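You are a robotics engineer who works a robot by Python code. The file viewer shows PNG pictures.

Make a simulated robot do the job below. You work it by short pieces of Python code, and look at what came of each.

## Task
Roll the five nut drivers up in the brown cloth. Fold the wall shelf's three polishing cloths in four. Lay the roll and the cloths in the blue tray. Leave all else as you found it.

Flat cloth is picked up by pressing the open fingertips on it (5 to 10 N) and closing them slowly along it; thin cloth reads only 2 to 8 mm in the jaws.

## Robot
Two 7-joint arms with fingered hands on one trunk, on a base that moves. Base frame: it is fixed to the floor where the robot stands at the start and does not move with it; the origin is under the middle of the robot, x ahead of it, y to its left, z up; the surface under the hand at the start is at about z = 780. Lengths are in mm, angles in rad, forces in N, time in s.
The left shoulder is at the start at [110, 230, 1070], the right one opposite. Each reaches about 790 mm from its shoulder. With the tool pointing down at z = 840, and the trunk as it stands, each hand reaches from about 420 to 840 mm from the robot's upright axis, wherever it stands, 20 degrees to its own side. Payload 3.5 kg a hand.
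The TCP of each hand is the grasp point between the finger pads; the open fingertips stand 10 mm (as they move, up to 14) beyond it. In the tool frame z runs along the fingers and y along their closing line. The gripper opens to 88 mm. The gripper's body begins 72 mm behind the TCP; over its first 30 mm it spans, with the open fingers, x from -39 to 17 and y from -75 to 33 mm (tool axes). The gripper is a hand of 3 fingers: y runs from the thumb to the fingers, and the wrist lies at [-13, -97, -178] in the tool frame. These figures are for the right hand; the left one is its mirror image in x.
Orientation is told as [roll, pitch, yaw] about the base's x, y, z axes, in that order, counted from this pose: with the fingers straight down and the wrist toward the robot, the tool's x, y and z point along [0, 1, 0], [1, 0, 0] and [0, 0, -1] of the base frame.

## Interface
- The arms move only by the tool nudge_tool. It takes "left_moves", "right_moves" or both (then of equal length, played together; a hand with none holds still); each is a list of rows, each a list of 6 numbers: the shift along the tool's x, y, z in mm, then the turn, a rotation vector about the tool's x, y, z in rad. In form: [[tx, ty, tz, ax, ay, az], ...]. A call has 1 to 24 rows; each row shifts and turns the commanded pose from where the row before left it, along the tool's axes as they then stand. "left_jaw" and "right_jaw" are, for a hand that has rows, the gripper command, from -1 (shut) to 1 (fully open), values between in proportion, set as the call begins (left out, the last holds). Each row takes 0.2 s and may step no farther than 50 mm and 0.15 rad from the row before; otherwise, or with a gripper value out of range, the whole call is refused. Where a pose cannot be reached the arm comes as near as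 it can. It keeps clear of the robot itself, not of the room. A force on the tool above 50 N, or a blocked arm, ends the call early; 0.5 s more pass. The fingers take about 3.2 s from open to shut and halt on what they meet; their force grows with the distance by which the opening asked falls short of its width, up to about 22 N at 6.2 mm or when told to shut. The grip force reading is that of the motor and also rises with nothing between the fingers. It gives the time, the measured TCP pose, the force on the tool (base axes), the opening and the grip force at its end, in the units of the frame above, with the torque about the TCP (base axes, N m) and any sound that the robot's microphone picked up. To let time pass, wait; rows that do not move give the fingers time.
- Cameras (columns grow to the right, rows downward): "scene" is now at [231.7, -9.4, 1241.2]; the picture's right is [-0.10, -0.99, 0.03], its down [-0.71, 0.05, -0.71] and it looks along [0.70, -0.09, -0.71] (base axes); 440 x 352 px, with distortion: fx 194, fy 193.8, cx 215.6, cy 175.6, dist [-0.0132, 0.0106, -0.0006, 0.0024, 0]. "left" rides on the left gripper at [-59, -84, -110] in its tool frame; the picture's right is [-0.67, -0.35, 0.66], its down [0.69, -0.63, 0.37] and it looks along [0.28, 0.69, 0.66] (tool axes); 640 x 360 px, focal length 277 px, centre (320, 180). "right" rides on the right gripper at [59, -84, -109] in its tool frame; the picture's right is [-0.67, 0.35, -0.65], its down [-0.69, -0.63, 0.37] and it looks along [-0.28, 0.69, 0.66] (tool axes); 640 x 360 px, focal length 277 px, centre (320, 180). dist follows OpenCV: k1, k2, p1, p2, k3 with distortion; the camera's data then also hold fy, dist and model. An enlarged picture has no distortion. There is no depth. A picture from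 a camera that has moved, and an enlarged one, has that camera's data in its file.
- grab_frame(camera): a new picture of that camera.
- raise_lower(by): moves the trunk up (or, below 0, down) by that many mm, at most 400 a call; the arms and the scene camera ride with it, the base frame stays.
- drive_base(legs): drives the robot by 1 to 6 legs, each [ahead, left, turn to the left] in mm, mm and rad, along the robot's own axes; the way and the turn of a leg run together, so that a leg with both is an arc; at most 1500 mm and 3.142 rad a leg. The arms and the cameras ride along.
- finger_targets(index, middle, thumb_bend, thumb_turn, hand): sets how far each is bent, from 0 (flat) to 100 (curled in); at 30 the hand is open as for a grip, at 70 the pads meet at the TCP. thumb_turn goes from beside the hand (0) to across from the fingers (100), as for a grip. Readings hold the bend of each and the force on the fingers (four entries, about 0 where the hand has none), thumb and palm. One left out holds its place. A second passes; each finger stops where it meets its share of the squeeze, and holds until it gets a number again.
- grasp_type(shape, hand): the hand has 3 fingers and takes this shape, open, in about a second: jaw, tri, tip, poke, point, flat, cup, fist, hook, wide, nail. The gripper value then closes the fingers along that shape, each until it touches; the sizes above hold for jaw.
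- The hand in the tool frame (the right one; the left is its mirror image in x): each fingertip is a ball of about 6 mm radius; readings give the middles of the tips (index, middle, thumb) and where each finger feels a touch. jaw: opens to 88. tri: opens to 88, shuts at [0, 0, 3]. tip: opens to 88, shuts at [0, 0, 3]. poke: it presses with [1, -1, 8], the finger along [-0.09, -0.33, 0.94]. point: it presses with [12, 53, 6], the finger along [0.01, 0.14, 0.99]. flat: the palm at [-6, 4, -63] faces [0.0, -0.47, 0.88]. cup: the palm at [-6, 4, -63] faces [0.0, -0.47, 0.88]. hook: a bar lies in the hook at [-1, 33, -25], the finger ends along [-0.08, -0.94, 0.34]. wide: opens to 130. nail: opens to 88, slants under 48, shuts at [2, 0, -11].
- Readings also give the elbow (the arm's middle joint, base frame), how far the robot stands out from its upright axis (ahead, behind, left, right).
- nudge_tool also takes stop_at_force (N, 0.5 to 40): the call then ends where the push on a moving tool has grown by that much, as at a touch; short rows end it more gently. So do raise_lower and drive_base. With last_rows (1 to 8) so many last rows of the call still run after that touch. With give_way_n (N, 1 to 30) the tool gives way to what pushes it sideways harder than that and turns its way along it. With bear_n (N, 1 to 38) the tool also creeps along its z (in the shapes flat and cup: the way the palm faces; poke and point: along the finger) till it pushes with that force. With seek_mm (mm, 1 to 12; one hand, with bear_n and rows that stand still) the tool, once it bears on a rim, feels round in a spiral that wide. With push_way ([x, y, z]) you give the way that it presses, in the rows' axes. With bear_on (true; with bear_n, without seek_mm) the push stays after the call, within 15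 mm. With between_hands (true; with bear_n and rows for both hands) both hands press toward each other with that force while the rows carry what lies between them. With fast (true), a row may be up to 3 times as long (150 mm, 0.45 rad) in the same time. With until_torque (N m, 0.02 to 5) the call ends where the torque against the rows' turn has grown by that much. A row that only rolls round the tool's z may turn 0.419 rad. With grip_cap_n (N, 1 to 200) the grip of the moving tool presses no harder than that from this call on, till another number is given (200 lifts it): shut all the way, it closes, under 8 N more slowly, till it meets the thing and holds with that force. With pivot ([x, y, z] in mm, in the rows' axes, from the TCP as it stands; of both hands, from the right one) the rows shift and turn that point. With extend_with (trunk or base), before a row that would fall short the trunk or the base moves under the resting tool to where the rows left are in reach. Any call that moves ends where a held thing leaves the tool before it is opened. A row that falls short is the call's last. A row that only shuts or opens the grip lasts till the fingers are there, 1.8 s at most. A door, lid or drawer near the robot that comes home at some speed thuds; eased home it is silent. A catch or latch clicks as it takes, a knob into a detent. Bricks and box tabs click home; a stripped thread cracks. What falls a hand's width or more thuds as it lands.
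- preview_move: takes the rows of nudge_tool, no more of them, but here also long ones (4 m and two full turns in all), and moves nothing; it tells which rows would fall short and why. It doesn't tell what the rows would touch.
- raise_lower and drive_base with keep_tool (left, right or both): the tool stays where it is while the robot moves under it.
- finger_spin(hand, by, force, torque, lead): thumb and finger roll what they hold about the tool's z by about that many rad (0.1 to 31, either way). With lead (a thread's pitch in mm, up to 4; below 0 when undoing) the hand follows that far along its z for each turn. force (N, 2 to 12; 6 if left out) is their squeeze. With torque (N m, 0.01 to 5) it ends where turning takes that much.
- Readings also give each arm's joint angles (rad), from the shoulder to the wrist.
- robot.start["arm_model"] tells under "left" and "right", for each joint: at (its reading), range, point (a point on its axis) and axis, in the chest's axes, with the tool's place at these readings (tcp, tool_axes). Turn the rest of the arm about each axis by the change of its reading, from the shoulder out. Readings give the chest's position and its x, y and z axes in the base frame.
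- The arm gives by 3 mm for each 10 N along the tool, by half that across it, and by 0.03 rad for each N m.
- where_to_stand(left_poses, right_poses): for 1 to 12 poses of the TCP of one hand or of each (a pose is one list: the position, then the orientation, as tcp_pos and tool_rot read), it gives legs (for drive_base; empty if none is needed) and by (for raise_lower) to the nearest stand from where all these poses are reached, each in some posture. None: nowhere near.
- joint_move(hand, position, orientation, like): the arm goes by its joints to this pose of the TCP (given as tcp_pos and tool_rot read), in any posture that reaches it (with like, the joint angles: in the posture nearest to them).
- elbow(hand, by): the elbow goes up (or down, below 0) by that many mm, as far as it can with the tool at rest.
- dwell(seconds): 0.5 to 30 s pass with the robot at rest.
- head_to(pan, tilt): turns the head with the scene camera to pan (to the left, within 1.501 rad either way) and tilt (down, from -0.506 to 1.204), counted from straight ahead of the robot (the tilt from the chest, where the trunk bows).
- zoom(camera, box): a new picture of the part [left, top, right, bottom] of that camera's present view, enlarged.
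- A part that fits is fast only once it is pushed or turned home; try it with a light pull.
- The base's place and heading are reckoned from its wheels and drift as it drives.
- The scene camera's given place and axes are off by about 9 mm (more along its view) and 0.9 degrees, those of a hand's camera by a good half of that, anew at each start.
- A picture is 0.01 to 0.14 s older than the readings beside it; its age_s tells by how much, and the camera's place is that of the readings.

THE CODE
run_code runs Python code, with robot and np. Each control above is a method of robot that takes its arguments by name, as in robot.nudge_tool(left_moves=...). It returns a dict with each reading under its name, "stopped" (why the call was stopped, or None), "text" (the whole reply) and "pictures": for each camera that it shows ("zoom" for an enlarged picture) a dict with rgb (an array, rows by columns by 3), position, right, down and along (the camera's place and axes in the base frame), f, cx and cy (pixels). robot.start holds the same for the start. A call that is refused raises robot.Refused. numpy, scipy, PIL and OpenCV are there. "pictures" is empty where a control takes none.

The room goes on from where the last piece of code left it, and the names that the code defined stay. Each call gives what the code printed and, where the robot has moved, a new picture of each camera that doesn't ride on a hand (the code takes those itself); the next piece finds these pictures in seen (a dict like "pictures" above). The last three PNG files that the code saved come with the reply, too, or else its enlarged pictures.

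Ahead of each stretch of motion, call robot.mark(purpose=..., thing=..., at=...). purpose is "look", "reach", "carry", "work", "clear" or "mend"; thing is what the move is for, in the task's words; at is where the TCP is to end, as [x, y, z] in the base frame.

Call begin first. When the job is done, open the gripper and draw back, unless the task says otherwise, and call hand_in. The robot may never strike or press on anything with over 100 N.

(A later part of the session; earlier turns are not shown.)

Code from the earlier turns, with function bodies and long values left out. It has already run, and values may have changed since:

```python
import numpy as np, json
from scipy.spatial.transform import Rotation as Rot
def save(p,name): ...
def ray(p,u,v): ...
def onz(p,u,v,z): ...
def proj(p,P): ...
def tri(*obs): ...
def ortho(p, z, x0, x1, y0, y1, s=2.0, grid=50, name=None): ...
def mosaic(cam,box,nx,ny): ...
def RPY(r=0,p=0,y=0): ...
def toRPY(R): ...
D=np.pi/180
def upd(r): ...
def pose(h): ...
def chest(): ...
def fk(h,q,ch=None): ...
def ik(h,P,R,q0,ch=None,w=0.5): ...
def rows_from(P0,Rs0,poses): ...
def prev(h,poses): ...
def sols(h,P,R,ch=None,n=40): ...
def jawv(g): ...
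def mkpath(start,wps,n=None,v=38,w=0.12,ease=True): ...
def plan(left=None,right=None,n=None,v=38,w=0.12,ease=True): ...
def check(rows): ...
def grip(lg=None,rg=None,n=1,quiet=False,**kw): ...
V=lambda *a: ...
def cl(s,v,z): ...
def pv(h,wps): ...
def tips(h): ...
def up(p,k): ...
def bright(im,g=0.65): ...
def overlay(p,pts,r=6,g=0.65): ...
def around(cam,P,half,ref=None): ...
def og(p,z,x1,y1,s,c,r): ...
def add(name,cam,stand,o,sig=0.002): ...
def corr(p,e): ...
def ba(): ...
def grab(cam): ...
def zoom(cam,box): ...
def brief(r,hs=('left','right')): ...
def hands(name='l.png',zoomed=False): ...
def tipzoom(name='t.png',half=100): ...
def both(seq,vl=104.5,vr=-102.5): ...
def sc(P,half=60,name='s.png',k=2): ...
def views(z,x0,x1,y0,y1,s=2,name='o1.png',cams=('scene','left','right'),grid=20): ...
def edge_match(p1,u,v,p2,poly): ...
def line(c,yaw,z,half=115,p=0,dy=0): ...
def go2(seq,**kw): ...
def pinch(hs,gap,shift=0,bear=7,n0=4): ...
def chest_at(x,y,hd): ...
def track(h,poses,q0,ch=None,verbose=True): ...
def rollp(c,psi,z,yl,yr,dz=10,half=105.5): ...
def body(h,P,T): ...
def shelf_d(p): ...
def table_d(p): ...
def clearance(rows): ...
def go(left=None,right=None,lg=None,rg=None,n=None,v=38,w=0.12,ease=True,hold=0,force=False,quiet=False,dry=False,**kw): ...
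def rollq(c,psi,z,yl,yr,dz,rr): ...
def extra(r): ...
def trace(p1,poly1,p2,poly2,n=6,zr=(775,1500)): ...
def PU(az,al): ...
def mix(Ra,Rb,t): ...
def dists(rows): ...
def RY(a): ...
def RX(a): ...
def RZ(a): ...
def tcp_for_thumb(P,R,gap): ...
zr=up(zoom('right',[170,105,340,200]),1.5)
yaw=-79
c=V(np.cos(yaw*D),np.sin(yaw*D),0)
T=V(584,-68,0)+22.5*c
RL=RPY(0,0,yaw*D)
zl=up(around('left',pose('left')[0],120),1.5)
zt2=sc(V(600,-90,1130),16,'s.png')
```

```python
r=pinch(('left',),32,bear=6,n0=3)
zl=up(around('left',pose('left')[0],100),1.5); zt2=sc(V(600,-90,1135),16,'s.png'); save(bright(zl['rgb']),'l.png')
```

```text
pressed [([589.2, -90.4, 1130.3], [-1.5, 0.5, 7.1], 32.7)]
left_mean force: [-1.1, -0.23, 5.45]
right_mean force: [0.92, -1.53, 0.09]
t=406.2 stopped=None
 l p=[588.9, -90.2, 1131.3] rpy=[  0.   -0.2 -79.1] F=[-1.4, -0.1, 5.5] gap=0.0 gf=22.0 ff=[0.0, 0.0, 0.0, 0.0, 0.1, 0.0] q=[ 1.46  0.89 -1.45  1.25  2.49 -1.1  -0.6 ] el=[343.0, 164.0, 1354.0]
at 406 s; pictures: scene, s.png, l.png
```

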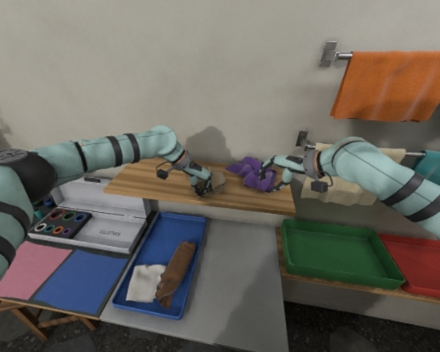

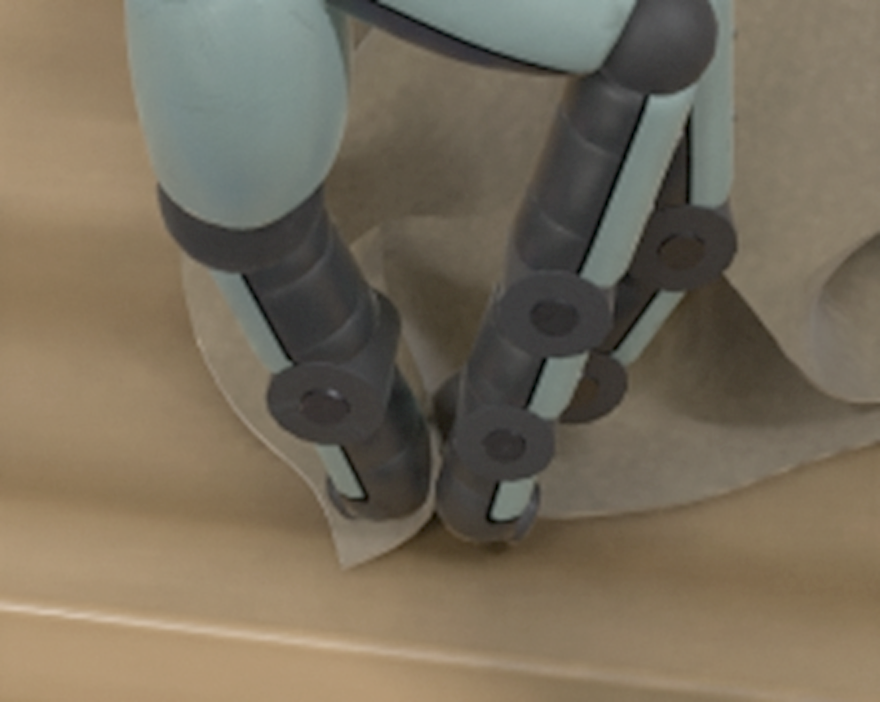

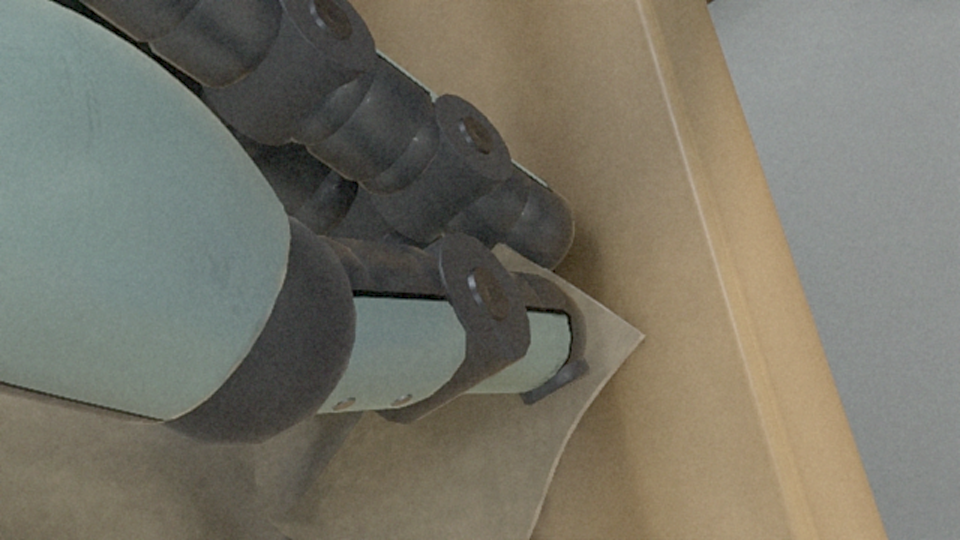

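```python
robot.mark(purpose="carry",thing="tan polishing cloth",at=[430,-105,1285])
L=[(V(570,-88,1200),RY(8)@RPY(0,0,-82*D)),(V(490,-95,1270),RY(18)@RPY(0,0,-88*D)),(V(430,-105,1285),RY(25)@RPY(0,0,-90*D))]
Rr=[(V(450,-335,1190),RPY(40*D,-15*D,30*D)),(V(400,-310,1085),RPY(100*D,-20*D,5*D)),(V(410,-260,1040),PU(75,45))]
ok=go(left=L,right=Rr,dry=True)
if ok:
    r=go(left=L,right=Rr,rg=28,hold=2)
    z1=sc(V(440,-120,1130),62,'s.png'); l,rr=hands()
```

```text
PREVIEW: every row is in reach clearance (shelf,table,wall) {'left': (61, 400, 157), 'right': (87, 151, 214)} rows 30
>> left_mean force: [0.28, -0.45, -0.76]
right_mean force: [-2.25, -4.14, 3.8]
t=413.3 stopped=None
 l p=[430.4, -105.9, 1282.5] rpy=[-25.1   0.4 -90.2] F=[0.1, -0.4, -0.9] gap=0.0 gf=22.1 ff=[0.0, 0.0, 0.1, 0.1, 0.0, 0.1] q=[ 1.37  0.97 -0.91  1.56  2.86 -1.84  0.18] el=[328.0, 191.0, 1356.0]
 r p=[410.8, -259.4, 1039.9] rpy=[-179.8   45.2   74.9] F=[-2.0, -4.3, 3.8] gap=29.4 gf=0.0 ff=[0.1, 0.0, 0.0, 0.1, 0.2, 0.0] q=[ 0.13  0.4  -0.49  1.53  2.54 -1.08  1.6 ] el=[84.0, -547.0, 1046.0]
at 414 s; pictures: scene, s.png, l.png
```

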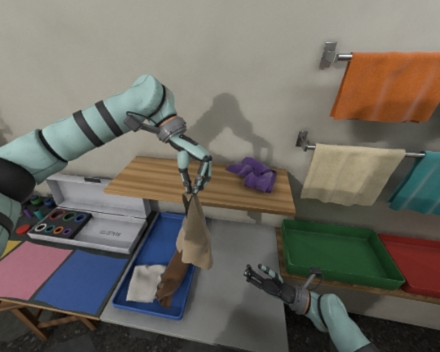

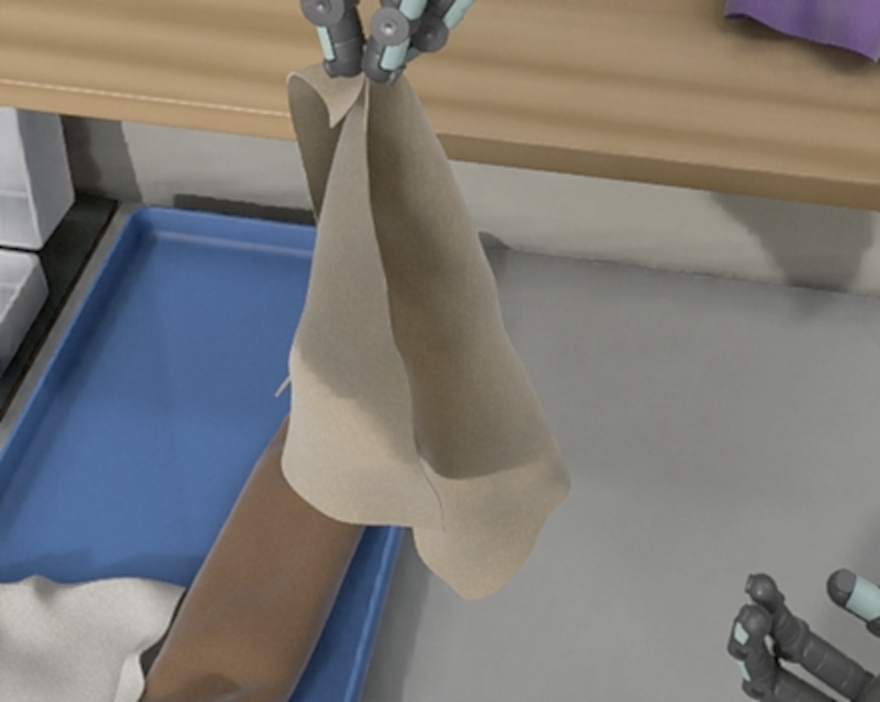

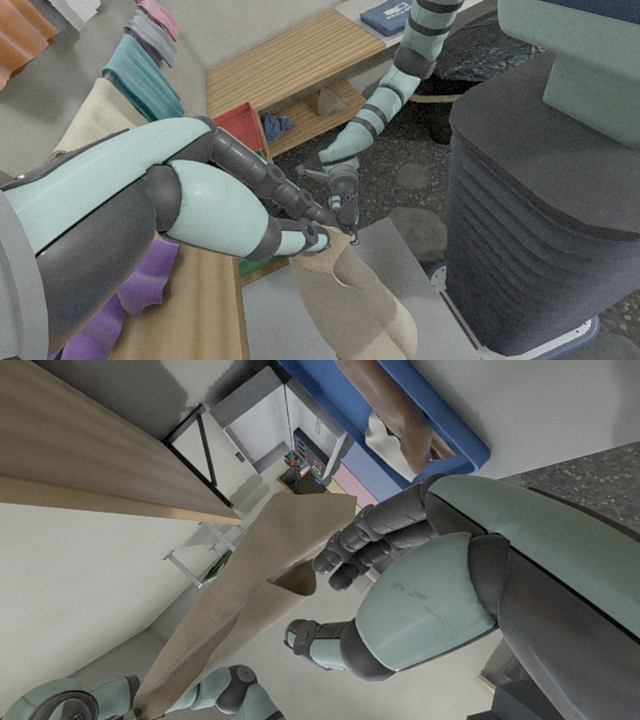

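```python
zr=up(zoom('right',[130,120,380,360]),1.5); save(bright(zr['rgb']),'r.png')
zr2=up(zoom('right',[210,175,340,265]),1.5); save(bright(zr2['rgb']),'r2.png')
zs=sc(V(425,-125,1070),28,'s.png')
```

```text
at 418 s; pictures: r.png, r2.png, s.png
```

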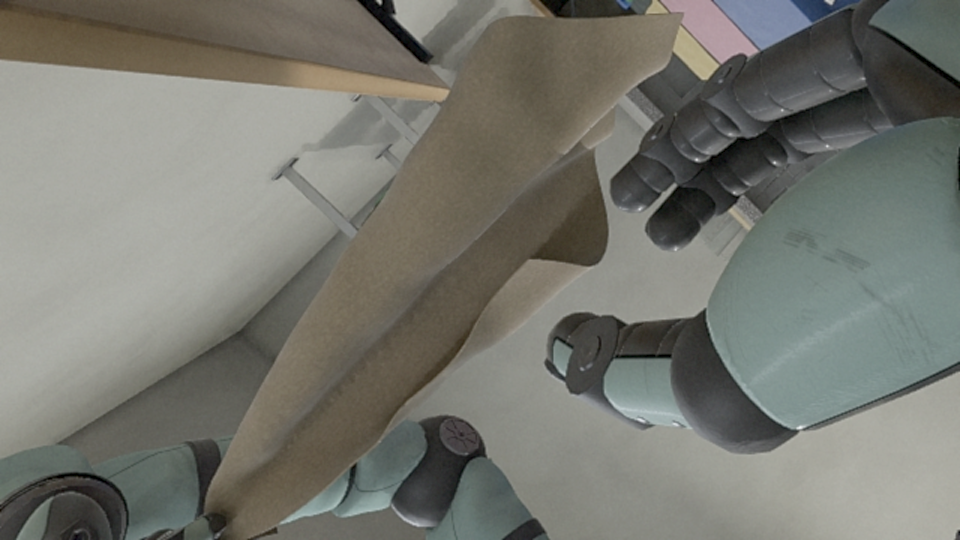

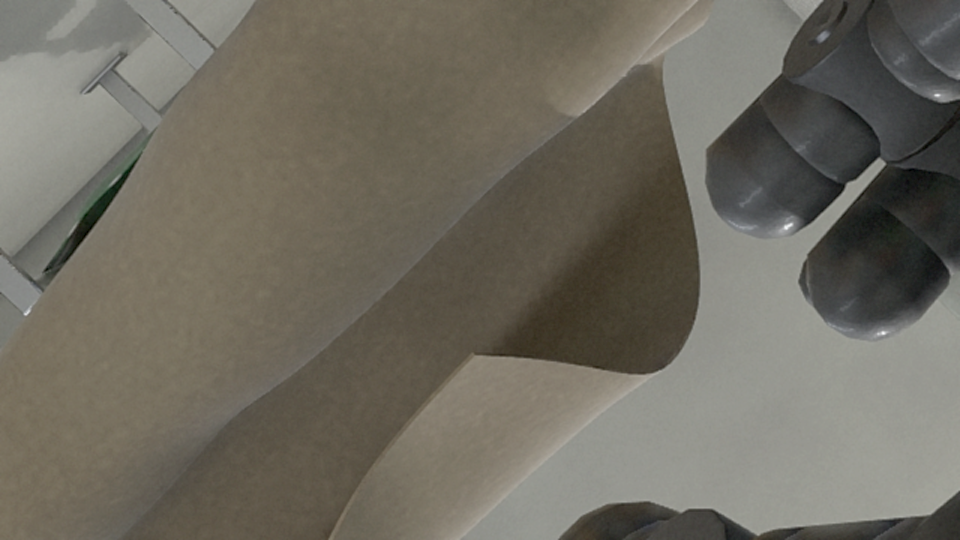

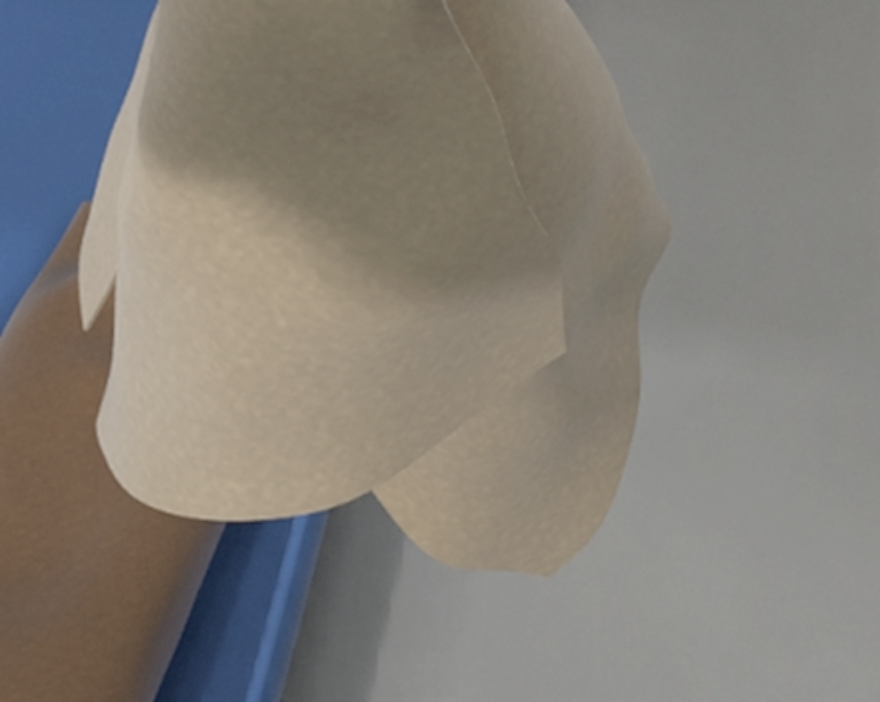

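```python
zr2=up(zoom('right',[210,175,340,265]),1.5); save(bright(zr2['rgb']),'r2.png')
zs=sc(V(425,-125,1070),28,'s.png')
```

```text
at 419 s; pictures: r2.png, s.png
```

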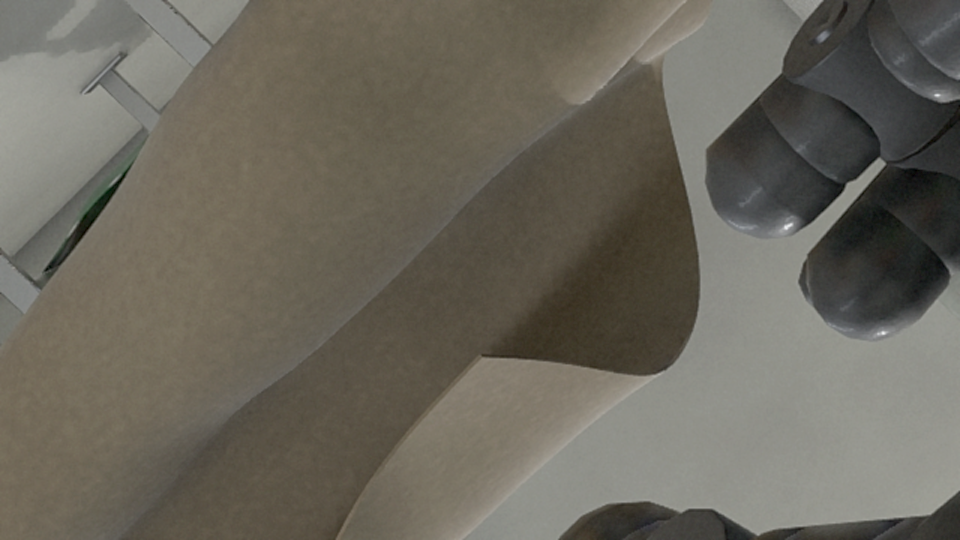

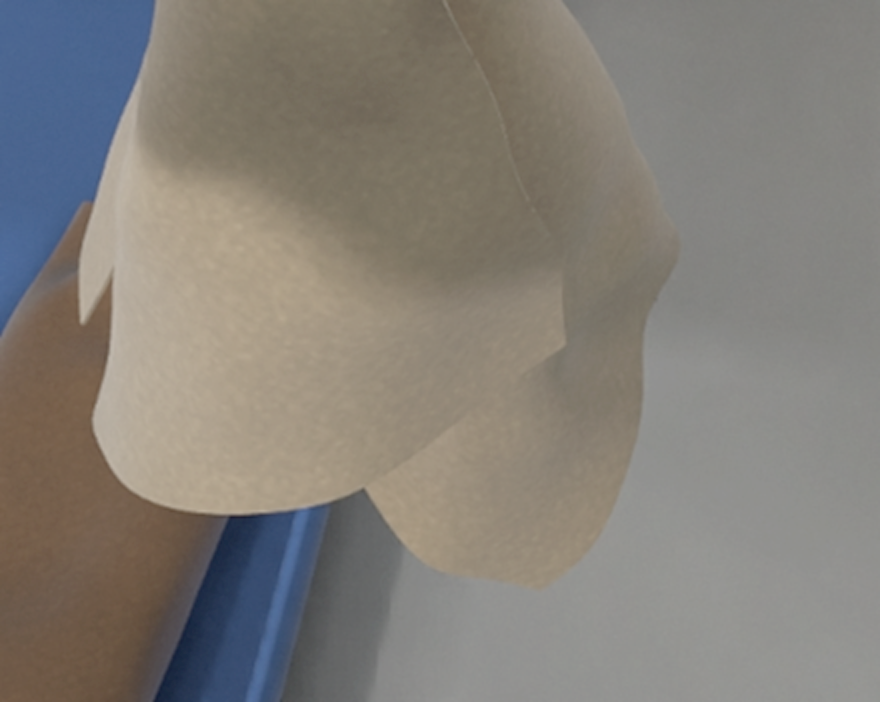

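```python
Q,e=tri((zs,566,344),(zr2,482,356)); print(Q,e,np.linalg.norm(Q-pose('left')[0]))
trace(zs,[(566,344),(500,392),(430,450),(365,488),(290,511),(200,513),(120,480)],zr2,[(482,356),(550,361),(620,373),(660,372),(690,335),(699,280),(690,210)],9)
trace(zs,[(566,344),(560,280),(540,225),(510,160),(495,95)],zr2,[(482,356),(430,407),(380,470),(340,539)],5)
print('D',tri((zs,540,588),(zr,683,14)))
```

```text
[ 423.4  -144.41 1079.88] [0.2, 0.2] 206.36206250794373
[566. 344.] [ 423.3 -144.4 1079.8] 0.0
[515. 381.] [ 417.3 -136.4 1076.8] 0.0
[466. 420.] [ 411.1 -128.9 1074. ] 0.1
[416. 458.] [ 404.7 -121.4 1071.4] 0.0
[362. 489.] [ 412.6 -109.6 1046.5] 0.1
[301. 507.] [ 398.2 -102.7 1064. ] 0.0
[239. 512.] [ 397.2  -92.2 1062.4] 0.2
[178. 504.] [ 398.6  -81.3 1060.3] 0.0
[120. 480.] [ 394.1  -73.6 1073.6] 0.0
[566. 344.] [ 423.4 -144.4 1079.9] 0.3
[560. 279.] [ 422.8 -143.5 1099. ] 0.0
[537. 218.] [ 420.  -139.8 1116.9] 2.6
[510. 159.] [ 422.8 -134.  1121.4] 10.3
[495.  95.] [ 426.1 -130.  1125.8] 19.2
D (array([ 446.66, -135.91,  962.37]), [2.0, 2.0])
at 419 s; pictures: none, as the robot has not moved
```

```python
def corner_pose(Q,tau,al=65,ang=45,a=10,b=11):
    tau=V(tau[0],tau[1],0); tau/=np.linalg.norm(tau); u=V(0,0,1)
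    return tau,u
tau=V(-0.62,0.785,0); u=V(0,0,1); m=V(0.785,0.62,0)
d=(u+tau)/np.sqrt(2); al=62*D
z=np.cos(al)*m+np.sin(al)*d; y=np.sin(al)*m-np.cos(al)*d; Rg=np.c_[np.cross(y,z),y,z]; Rg=Rot.from_matrix(Rg).as_matrix()
G=Q+10*tau+11*u; T=G-3*Rg[:,2]; print(G,T)
robot.mark(purpose="reach",thing="tan polishing cloth, second corner",at=[round(x) for x in T])
Rr=[(T-50*d-22*m,mix(pose('right')[1],Rg,0.8)),(T-30*d,Rg),(T,Rg)]
ok=go(right=Rr,v=20,dry=True)
if ok:
    r=go(right=Rr,v=20,hold=1)
    zs=sc(V(425,-140,1085),20,'s.png'); zr=up(around('right',pose('right')[0],90),1.5); save(bright(zr['rgb']),'r.png')
```

```text
[ 417.2  -136.56 1090.88] [ 417.25 -138.9  1089.01]
PREVIEW: every row is in reach clearance (shelf,table,wall) {'right': (112, 137, 324)} rows 12
t=421.7 stopped=None
 r p=[417.1, -137.9, 1089.3] rpy=[131.5  19.4  17.8] F=[-1.0, -4.0, 2.5] gap=29.4 gf=0.0 ff=[0.1, 0.0, 0.1, 0.1, 0.0, 0.0] q=[ 0.07  0.   -0.51  1.55  2.31 -0.66  0.45] el=[71.0, -430.0, 1024.0]
at 422 s; pictures: scene, s.png, r.png
```

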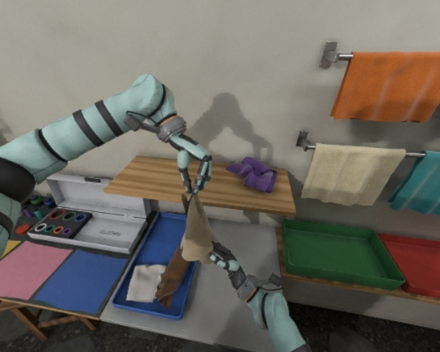

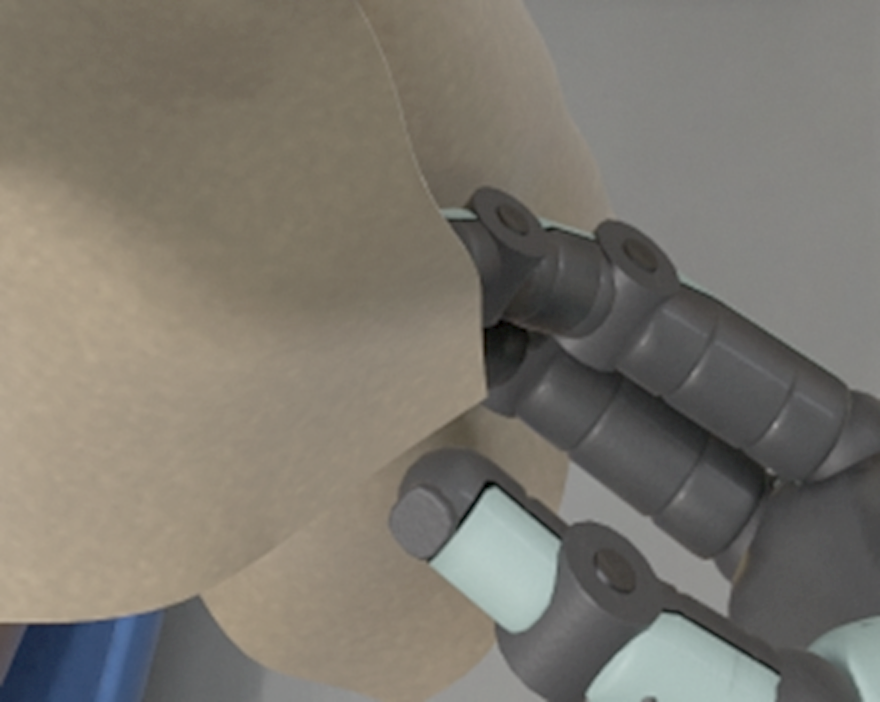

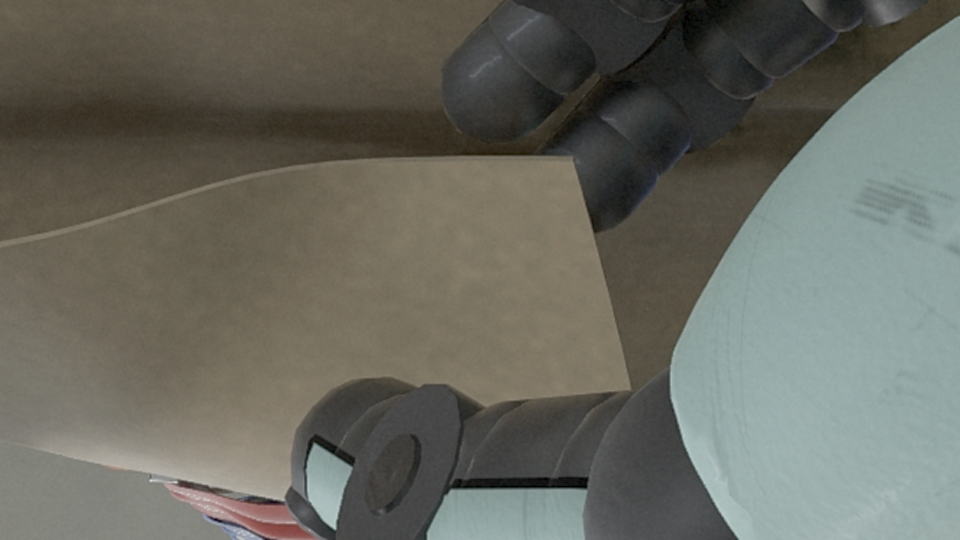

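```python
Q2,e=tri((zs,486,399),(zr,573,157)); p,R=pose('right'); print(Q2,e,R.T@(Q2-p))
T2=T+(Q2-Q)*V(1,1,1)+1.5*tau
r=go(right=[(T2,Rg)],rg=0,n=2,hold=5)
zr=up(around('right',pose('right')[0],70),1.5); save(bright(zr['rgb']),'r.png')
```

```text
[ 425.09 -144.26 1080.51] [1.4, 1.4] [  0.83   8.26 -10.61]
>> left_mean force: [0.11, -0.14, -0.8]
right_mean force: [-0.85, -3.95, 2.32]
t=425.6 stopped=None
 r p=[417.0, -138.0, 1089.3] rpy=[131.5  19.4  17.9] F=[-0.9, -3.9, 2.4] gap=0.0 gf=11.0 ff=[0.1, 0.0, 0.0, 0.0, 0.0, 0.0] q=[ 0.07  0.   -0.51  1.55  2.31 -0.67  0.45] el=[71.0, -430.0, 1024.0]
at 426 s; pictures: scene, r.png
```

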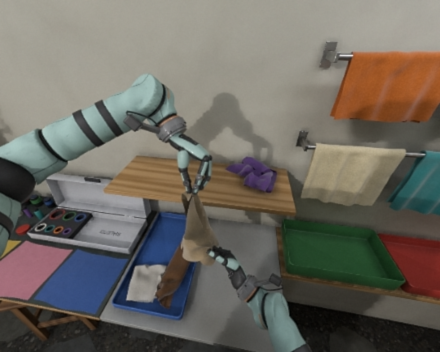

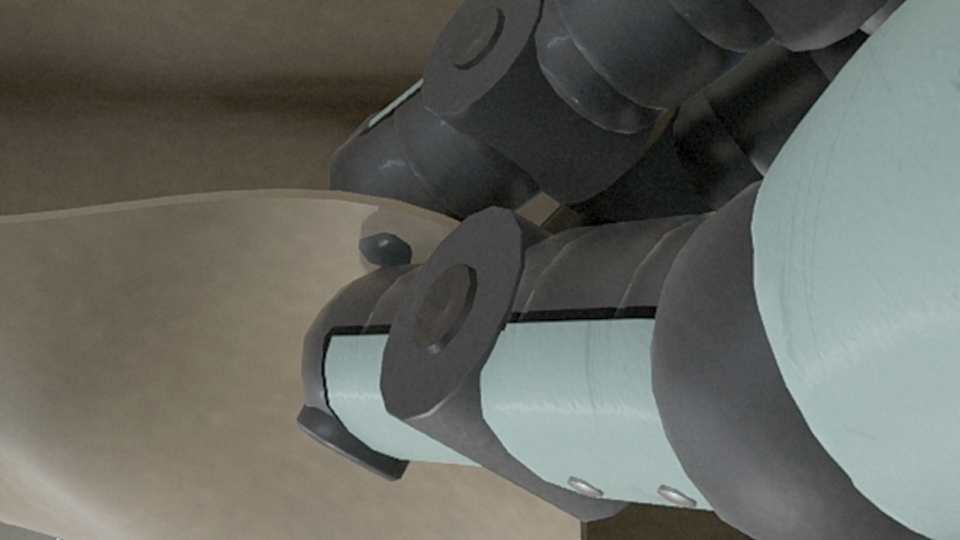

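```python
robot.mark(purpose="work",thing="tan polishing cloth, spread out",at=[365,-225,1075])
H=RPY(85*D,0,5*D)
L=[(V(415,-108,1240),RY(25)@RPY(0,0,-90*D)),(V(392,-115,1160),RY(23)@RPY(0,0,-90*D)),(V(365,-125,1075),RY(20)@RPY(0,0,-90*D))]
Rr=[(V(405,-220,1090),mix(Rg,H,0.6)),(V(388,-290,1085),RPY(70*D,0,3*D)),(V(368,-320,1077),RPY(42*D,0,0))]
ok=go(left=L,right=Rr,dry=True); print(dists(plan(L,Rr)[0]))
if ok:
    r=go(left=L,right=Rr,hold=2)
    z1=sc(V(370,-225,980),70,'s.png'); l,rr=hands(); a,b=tipzoom()
```

```text
PREVIEW: every row is in reach clearance (shelf,table,wall) {'left': (115, 331, 235), 'right': (102, 168, 335)} rows 16
[192. 184. 177. 171. 168. 166. 167. 170. 174. 178. 181. 185. 189. 192. 194. 195.]
>> left_mean force: [-0.16, -6.64, 1.32]
right_mean force: [1.53, 6.53, -0.15]
t=430.7 stopped=None
 l p=[363.8, -128.9, 1074.8] rpy=[-20.2  -0.6 -89.8] F=[-0.2, -6.1, 1.5] gap=0.0 gf=21.9 ff=[0.0, 0.0, 0.0, 0.0, 0.0, 0.0] q=[ 0.87  0.91 -0.93  1.92  2.21 -1.41 -0.02] el=[286.0, 216.0, 1226.0]
 r p=[368.4, -319.9, 1076.6] rpy=[42.  -0.3 -0.4] F=[1.9, 6.4, -0.2] gap=0.0 gf=22.5 ff=[0.0, 0.1, 0.0, 0.0, 0.0, 0.0] q=[ 0.19  0.85 -0.5   2.4   0.98 -1.17  1.56] el=[90.0, -659.0, 1122.0]
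at 432 s; pictures: scene, s.png, l.png, t.png
```

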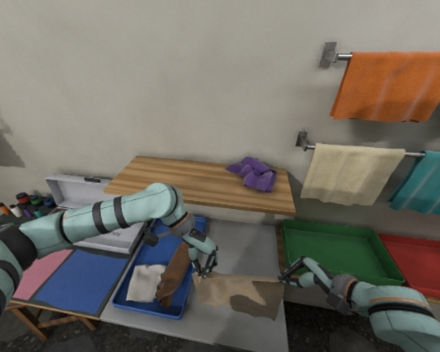

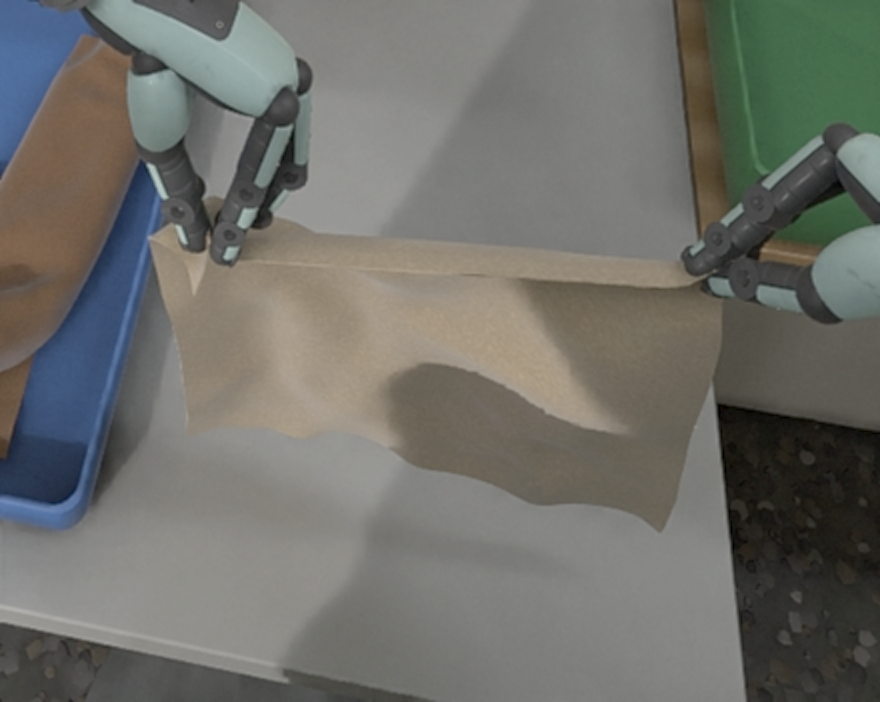

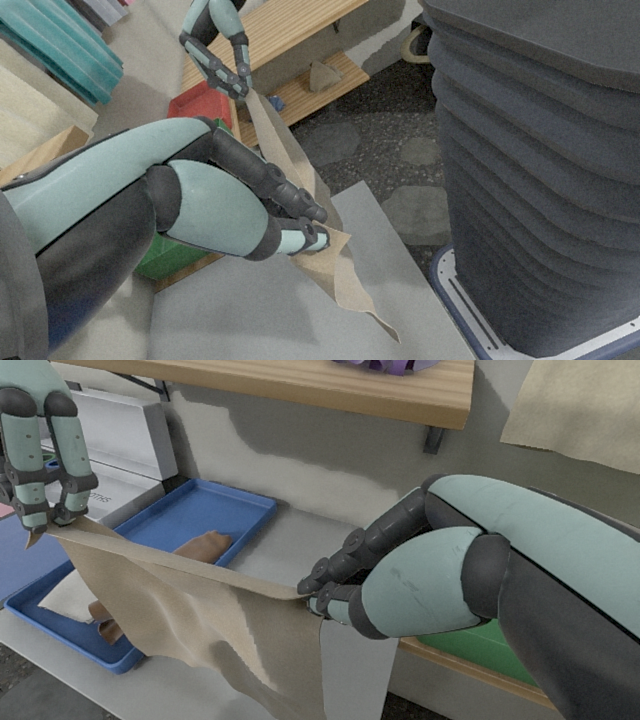

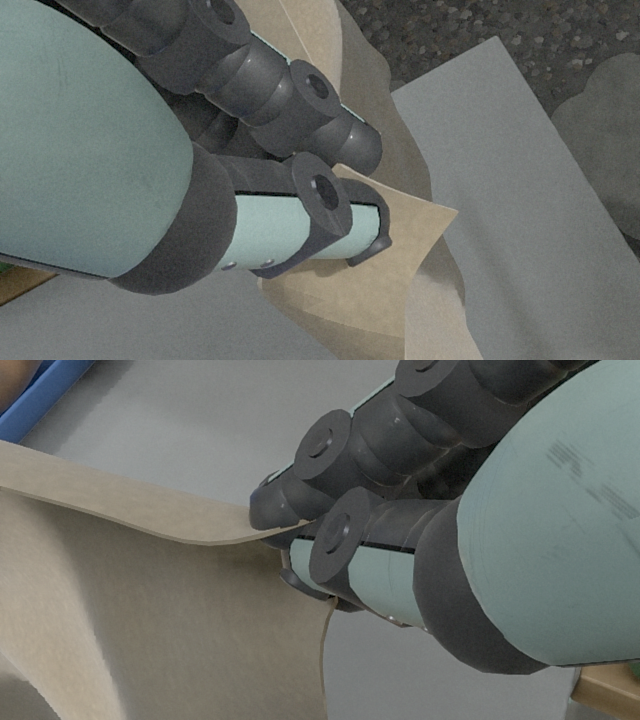

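```python
C_,e=tri((z1,188,430),(l,398,343)); print(C_,e)
for zz in (830,840,850): print(onz(z1,661,531,zz))
print('P',tri((z1,196,295),(a,458,211)))
```

```text
[ 370.59 -106.26  858.74] [0.5, 0.5]
[ 363.37 -344.95  830.  ]
[ 360.04 -342.69  840.  ]
[ 356.71 -340.44  850.  ]
P (array([ 347.3 , -123.11, 1054.26]), [0.3, 0.3])
at 432 s; pictures: none, as the robot has not moved
```

```python
robot.mark(purpose="work",thing="tan polishing cloth, first fold",at=[530,-225,880])
yl,yr=-134,-320
L=[(V(338,yl,1035),RY(16)@RPY(0,0,-90*D)),(V(355,yl,998),RY(10)@RPY(0,0,-90*D)),(V(440,yl,932),RY(-8)@RPY(0,0,-90*D)),(V(535,yl,878),RY(-25)@RPY(0,0,-90*D))]
Rr=[(V(342,yr,1040),RPY(42*D,2*D,0)),(V(360,yr,1004),RPY(42*D,4*D,0)),(V(446,yr,938),RPY(42*D,6*D,0)),(V(542,yr,884),RPY(42*D,6*D,0))]
r=go(left=L,right=Rr,v=22,hold=1)
z1=sc(V(460,-225,810),55,'s.png'); l,rr=hands(); views(784,330,590,-390,-70,s=3,cams=('scene',))
```

```text
t=435.5 stopped=None
 l p=[536.1, -131.2, 878.0] rpy=[ 25.3   0.5 -90.1] F=[-1.4, -3.9, 2.8] gap=0.0 gf=22.4 ff=[0.0, 0.1, 0.0, 0.0, 0.1, 0.1] q=[ 0.63  0.54 -0.9   1.32  1.34 -0.77 -0.92] el=[257.0, 143.0, 1120.0]
 r p=[541.0, -318.8, 884.5] rpy=[42.   5.8  0.5] F=[1.4, 1.8, 1.0] gap=0.0 gf=22.0 ff=[0.0, 0.0, 0.1, 0.1, 0.0, 0.0] q=[ 0.57  0.51 -0.79  1.19  1.37 -0.61  0.66] el=[208.0, -563.0, 1108.0]
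at 435 s; pictures: scene, s.png, l.png, o1.png
```

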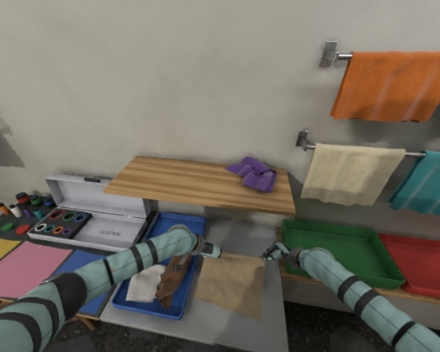

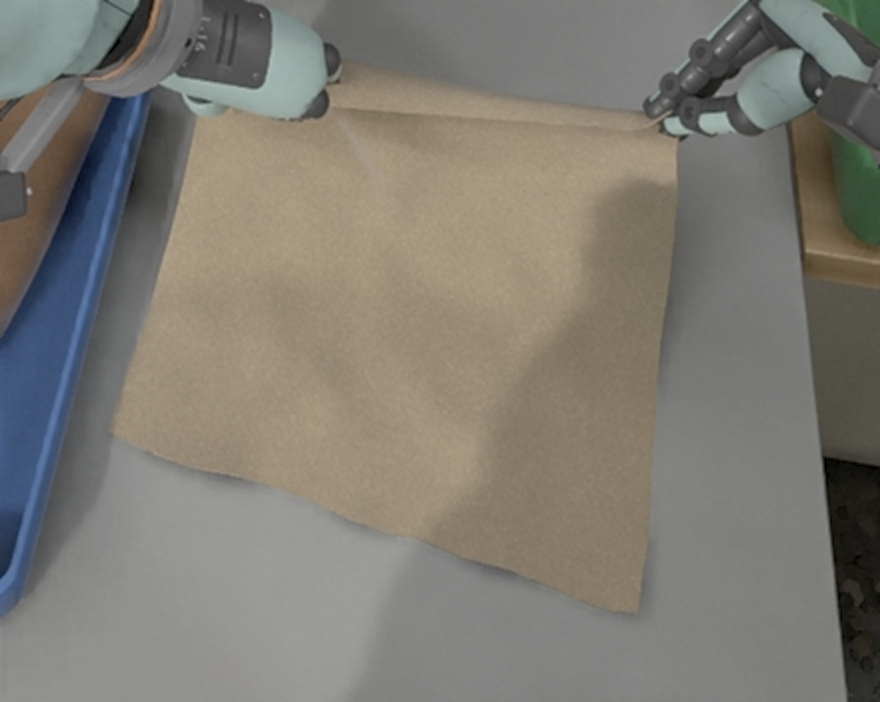

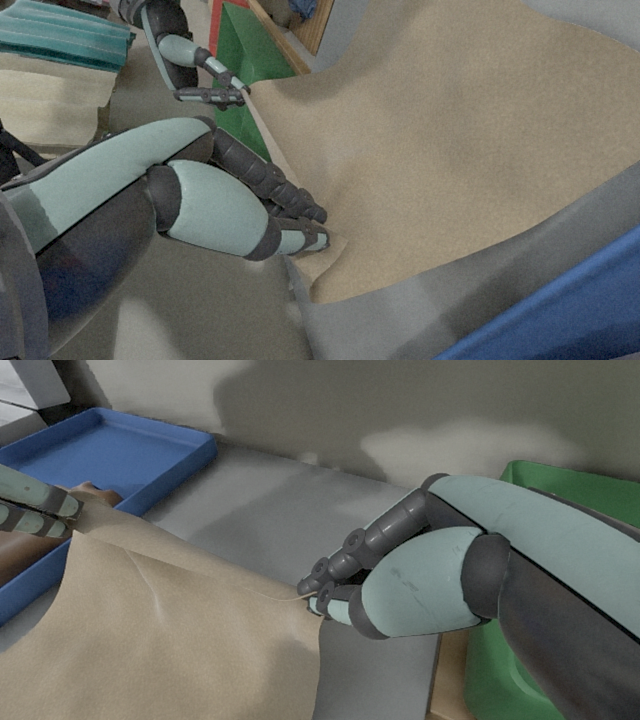

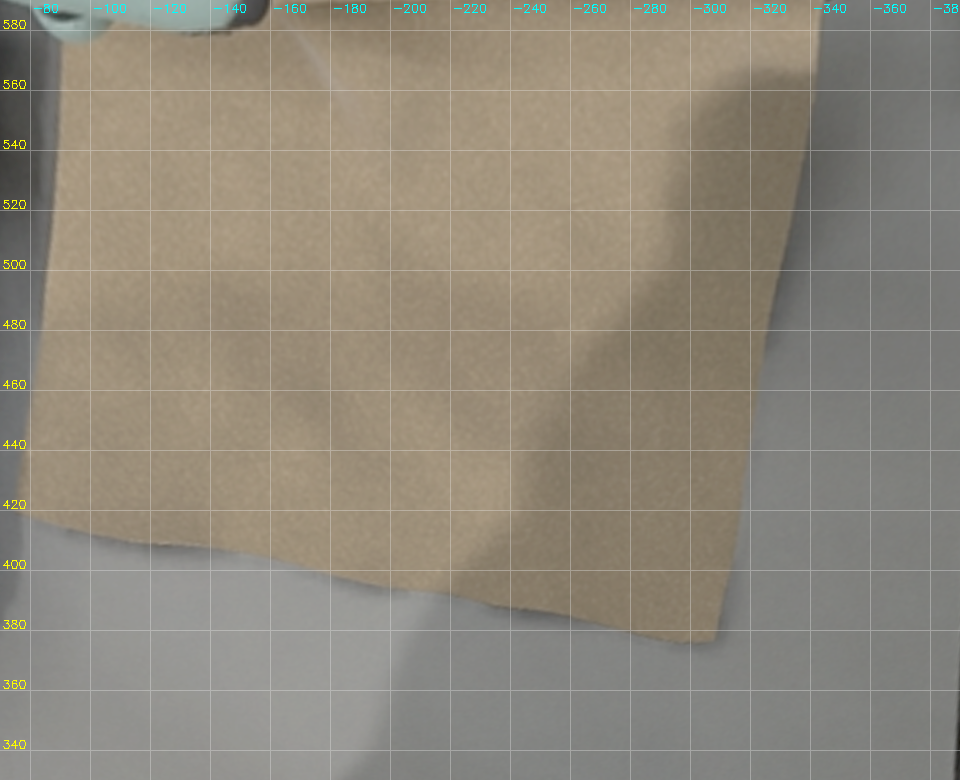

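```python
Dp=V(376,-308.5,0); ex=V(0.984,-0.18,0); ey=V(0.18,0.984,0)
def PT(s,t,z): return Dp+s*ex+t*ey+V(0,0,z)
robot.mark(purpose="work",thing="tan polishing cloth, first fold",at=[round(x) for x in PT(18,107,800)])
L=[(PT(85,197,872),RY(-18)@RPY(0,0,-95*D)),(PT(45,199,840),RY(-8)@RPY(0,0,-98*D)),(PT(18,200,799),RPY(0,0,-100*D))]
Rr=[(PT(92,10,878),RPY(40*D,-5*D,-5*D)),(PT(48,12,844),RPY(36*D,-16*D,-8*D)),(PT(20,13,803),RPY(32*D,-25*D,-10*D))]
print(dists(plan(L,Rr,None,20)[0]))
r=go(left=L,right=Rr,v=20,hold=1)
z1=sc(V(455,-205,790),45,'s.png'); l,rr=hands(); views(786,340,580,-370,-50,s=3,cams=('scene',))
```

```text
[188. 188. 187. 187. 189. 189. 188. 188. 187. 187. 187.]
t=438.0 stopped=None
 l p=[429.5, -114.0, 799.5] rpy=[  0.1  -0.3 -99.5] F=[-1.0, -3.3, 2.0] gap=0.0 gf=22.1 ff=[0.0, 0.1, 0.1, 0.0, 0.0, 0.0] q=[ 0.59  0.48 -0.97  1.11  1.82 -1.1  -1.09] el=[246.0, 129.0, 1105.0]
 r p=[397.6, -298.2, 802.5] rpy=[ 32.2 -24.8 -10.5] F=[1.6, -0.2, 2.9] gap=0.0 gf=22.4 ff=[0.0, 0.0, 0.0, 0.0, 0.1, 0.0] q=[-0.2   0.07 -0.39  1.42 -0.1   0.    0.64] el=[-14.0, -450.0, 1023.0]
at 438 s; pictures: scene, s.png, l.png, o1.png
```

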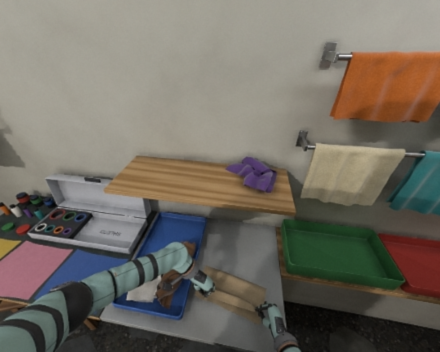

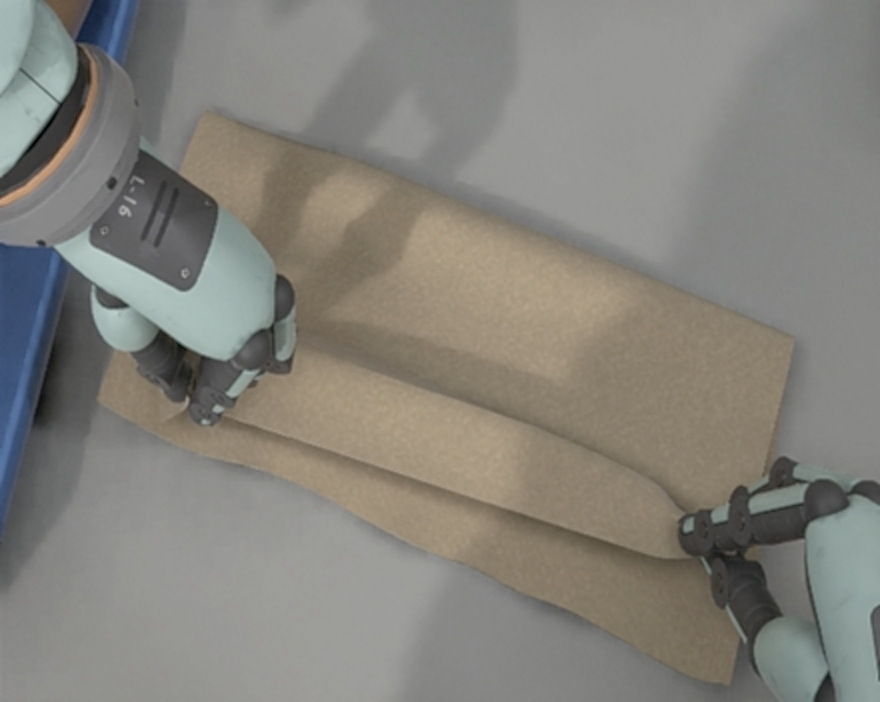

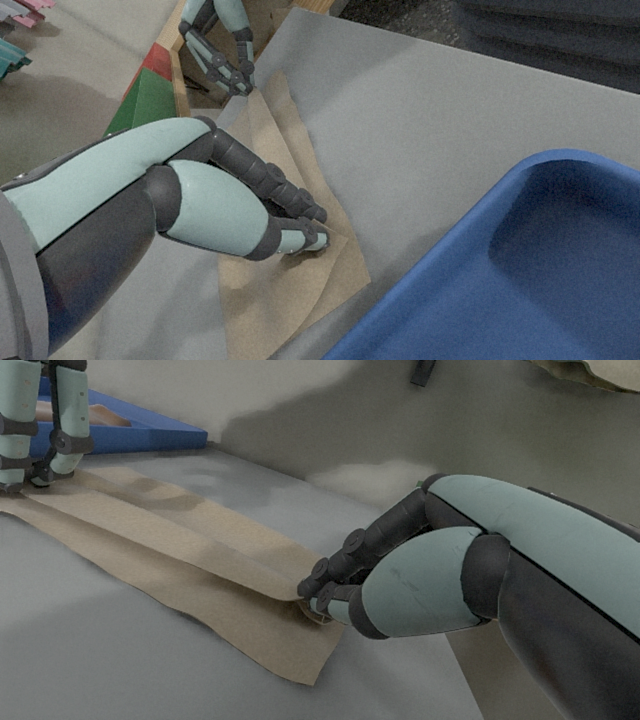

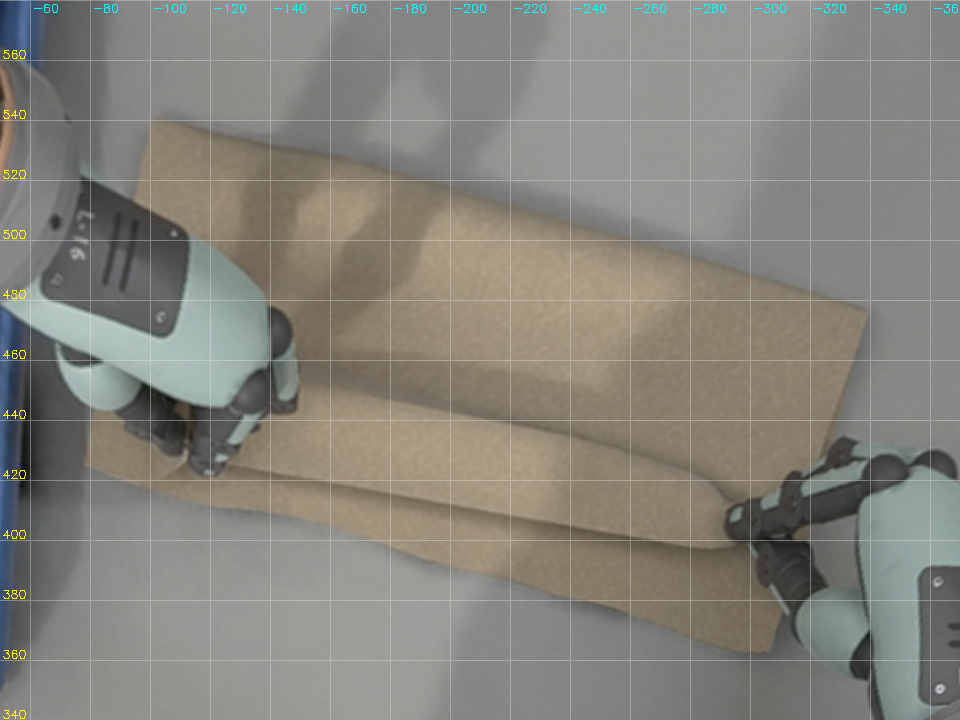

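```python
r=go(left=[(V(426.5,-115.5,795),RPY(0,0,-105*D))],right=[(V(380,-297,800.5),RPY(30*D,-30*D,-14*D))],v=8,hold=1)
z1=sc(V(445,-205,790),45,'s.png'); a,b=tipzoom('t.png',130); views(786,340,580,-370,-50,s=3,cams=('scene',))
```

```text
t=439.3 stopped=None
 l p=[426.6, -115.6, 795.2] rpy=[  -0.3    0.1 -105.2] F=[-0.8, -3.0, 2.8] gap=0.0 gf=21.5 ff=[0.0, 0.0, 0.1, 0.1, 0.1, 0.1] q=[ 0.62  0.45 -0.97  1.04  1.87 -1.18 -1.18] el=[253.0, 118.0, 1105.1]
 r p=[381.2, -297.3, 800.9] rpy=[ 29.9 -29.7 -13.8] F=[1.1, 1.0, 2.6] gap=0.0 gf=21.9 ff=[0.0, 0.0, 0.1, 0.1, 0.0, 0.0] q=[-0.3  -0.07 -0.29  1.4  -0.24  0.15  0.48] el=[-37.9, -406.0, 1029.0]
at 439 s; pictures: scene, s.png, t.png, o1.png
```

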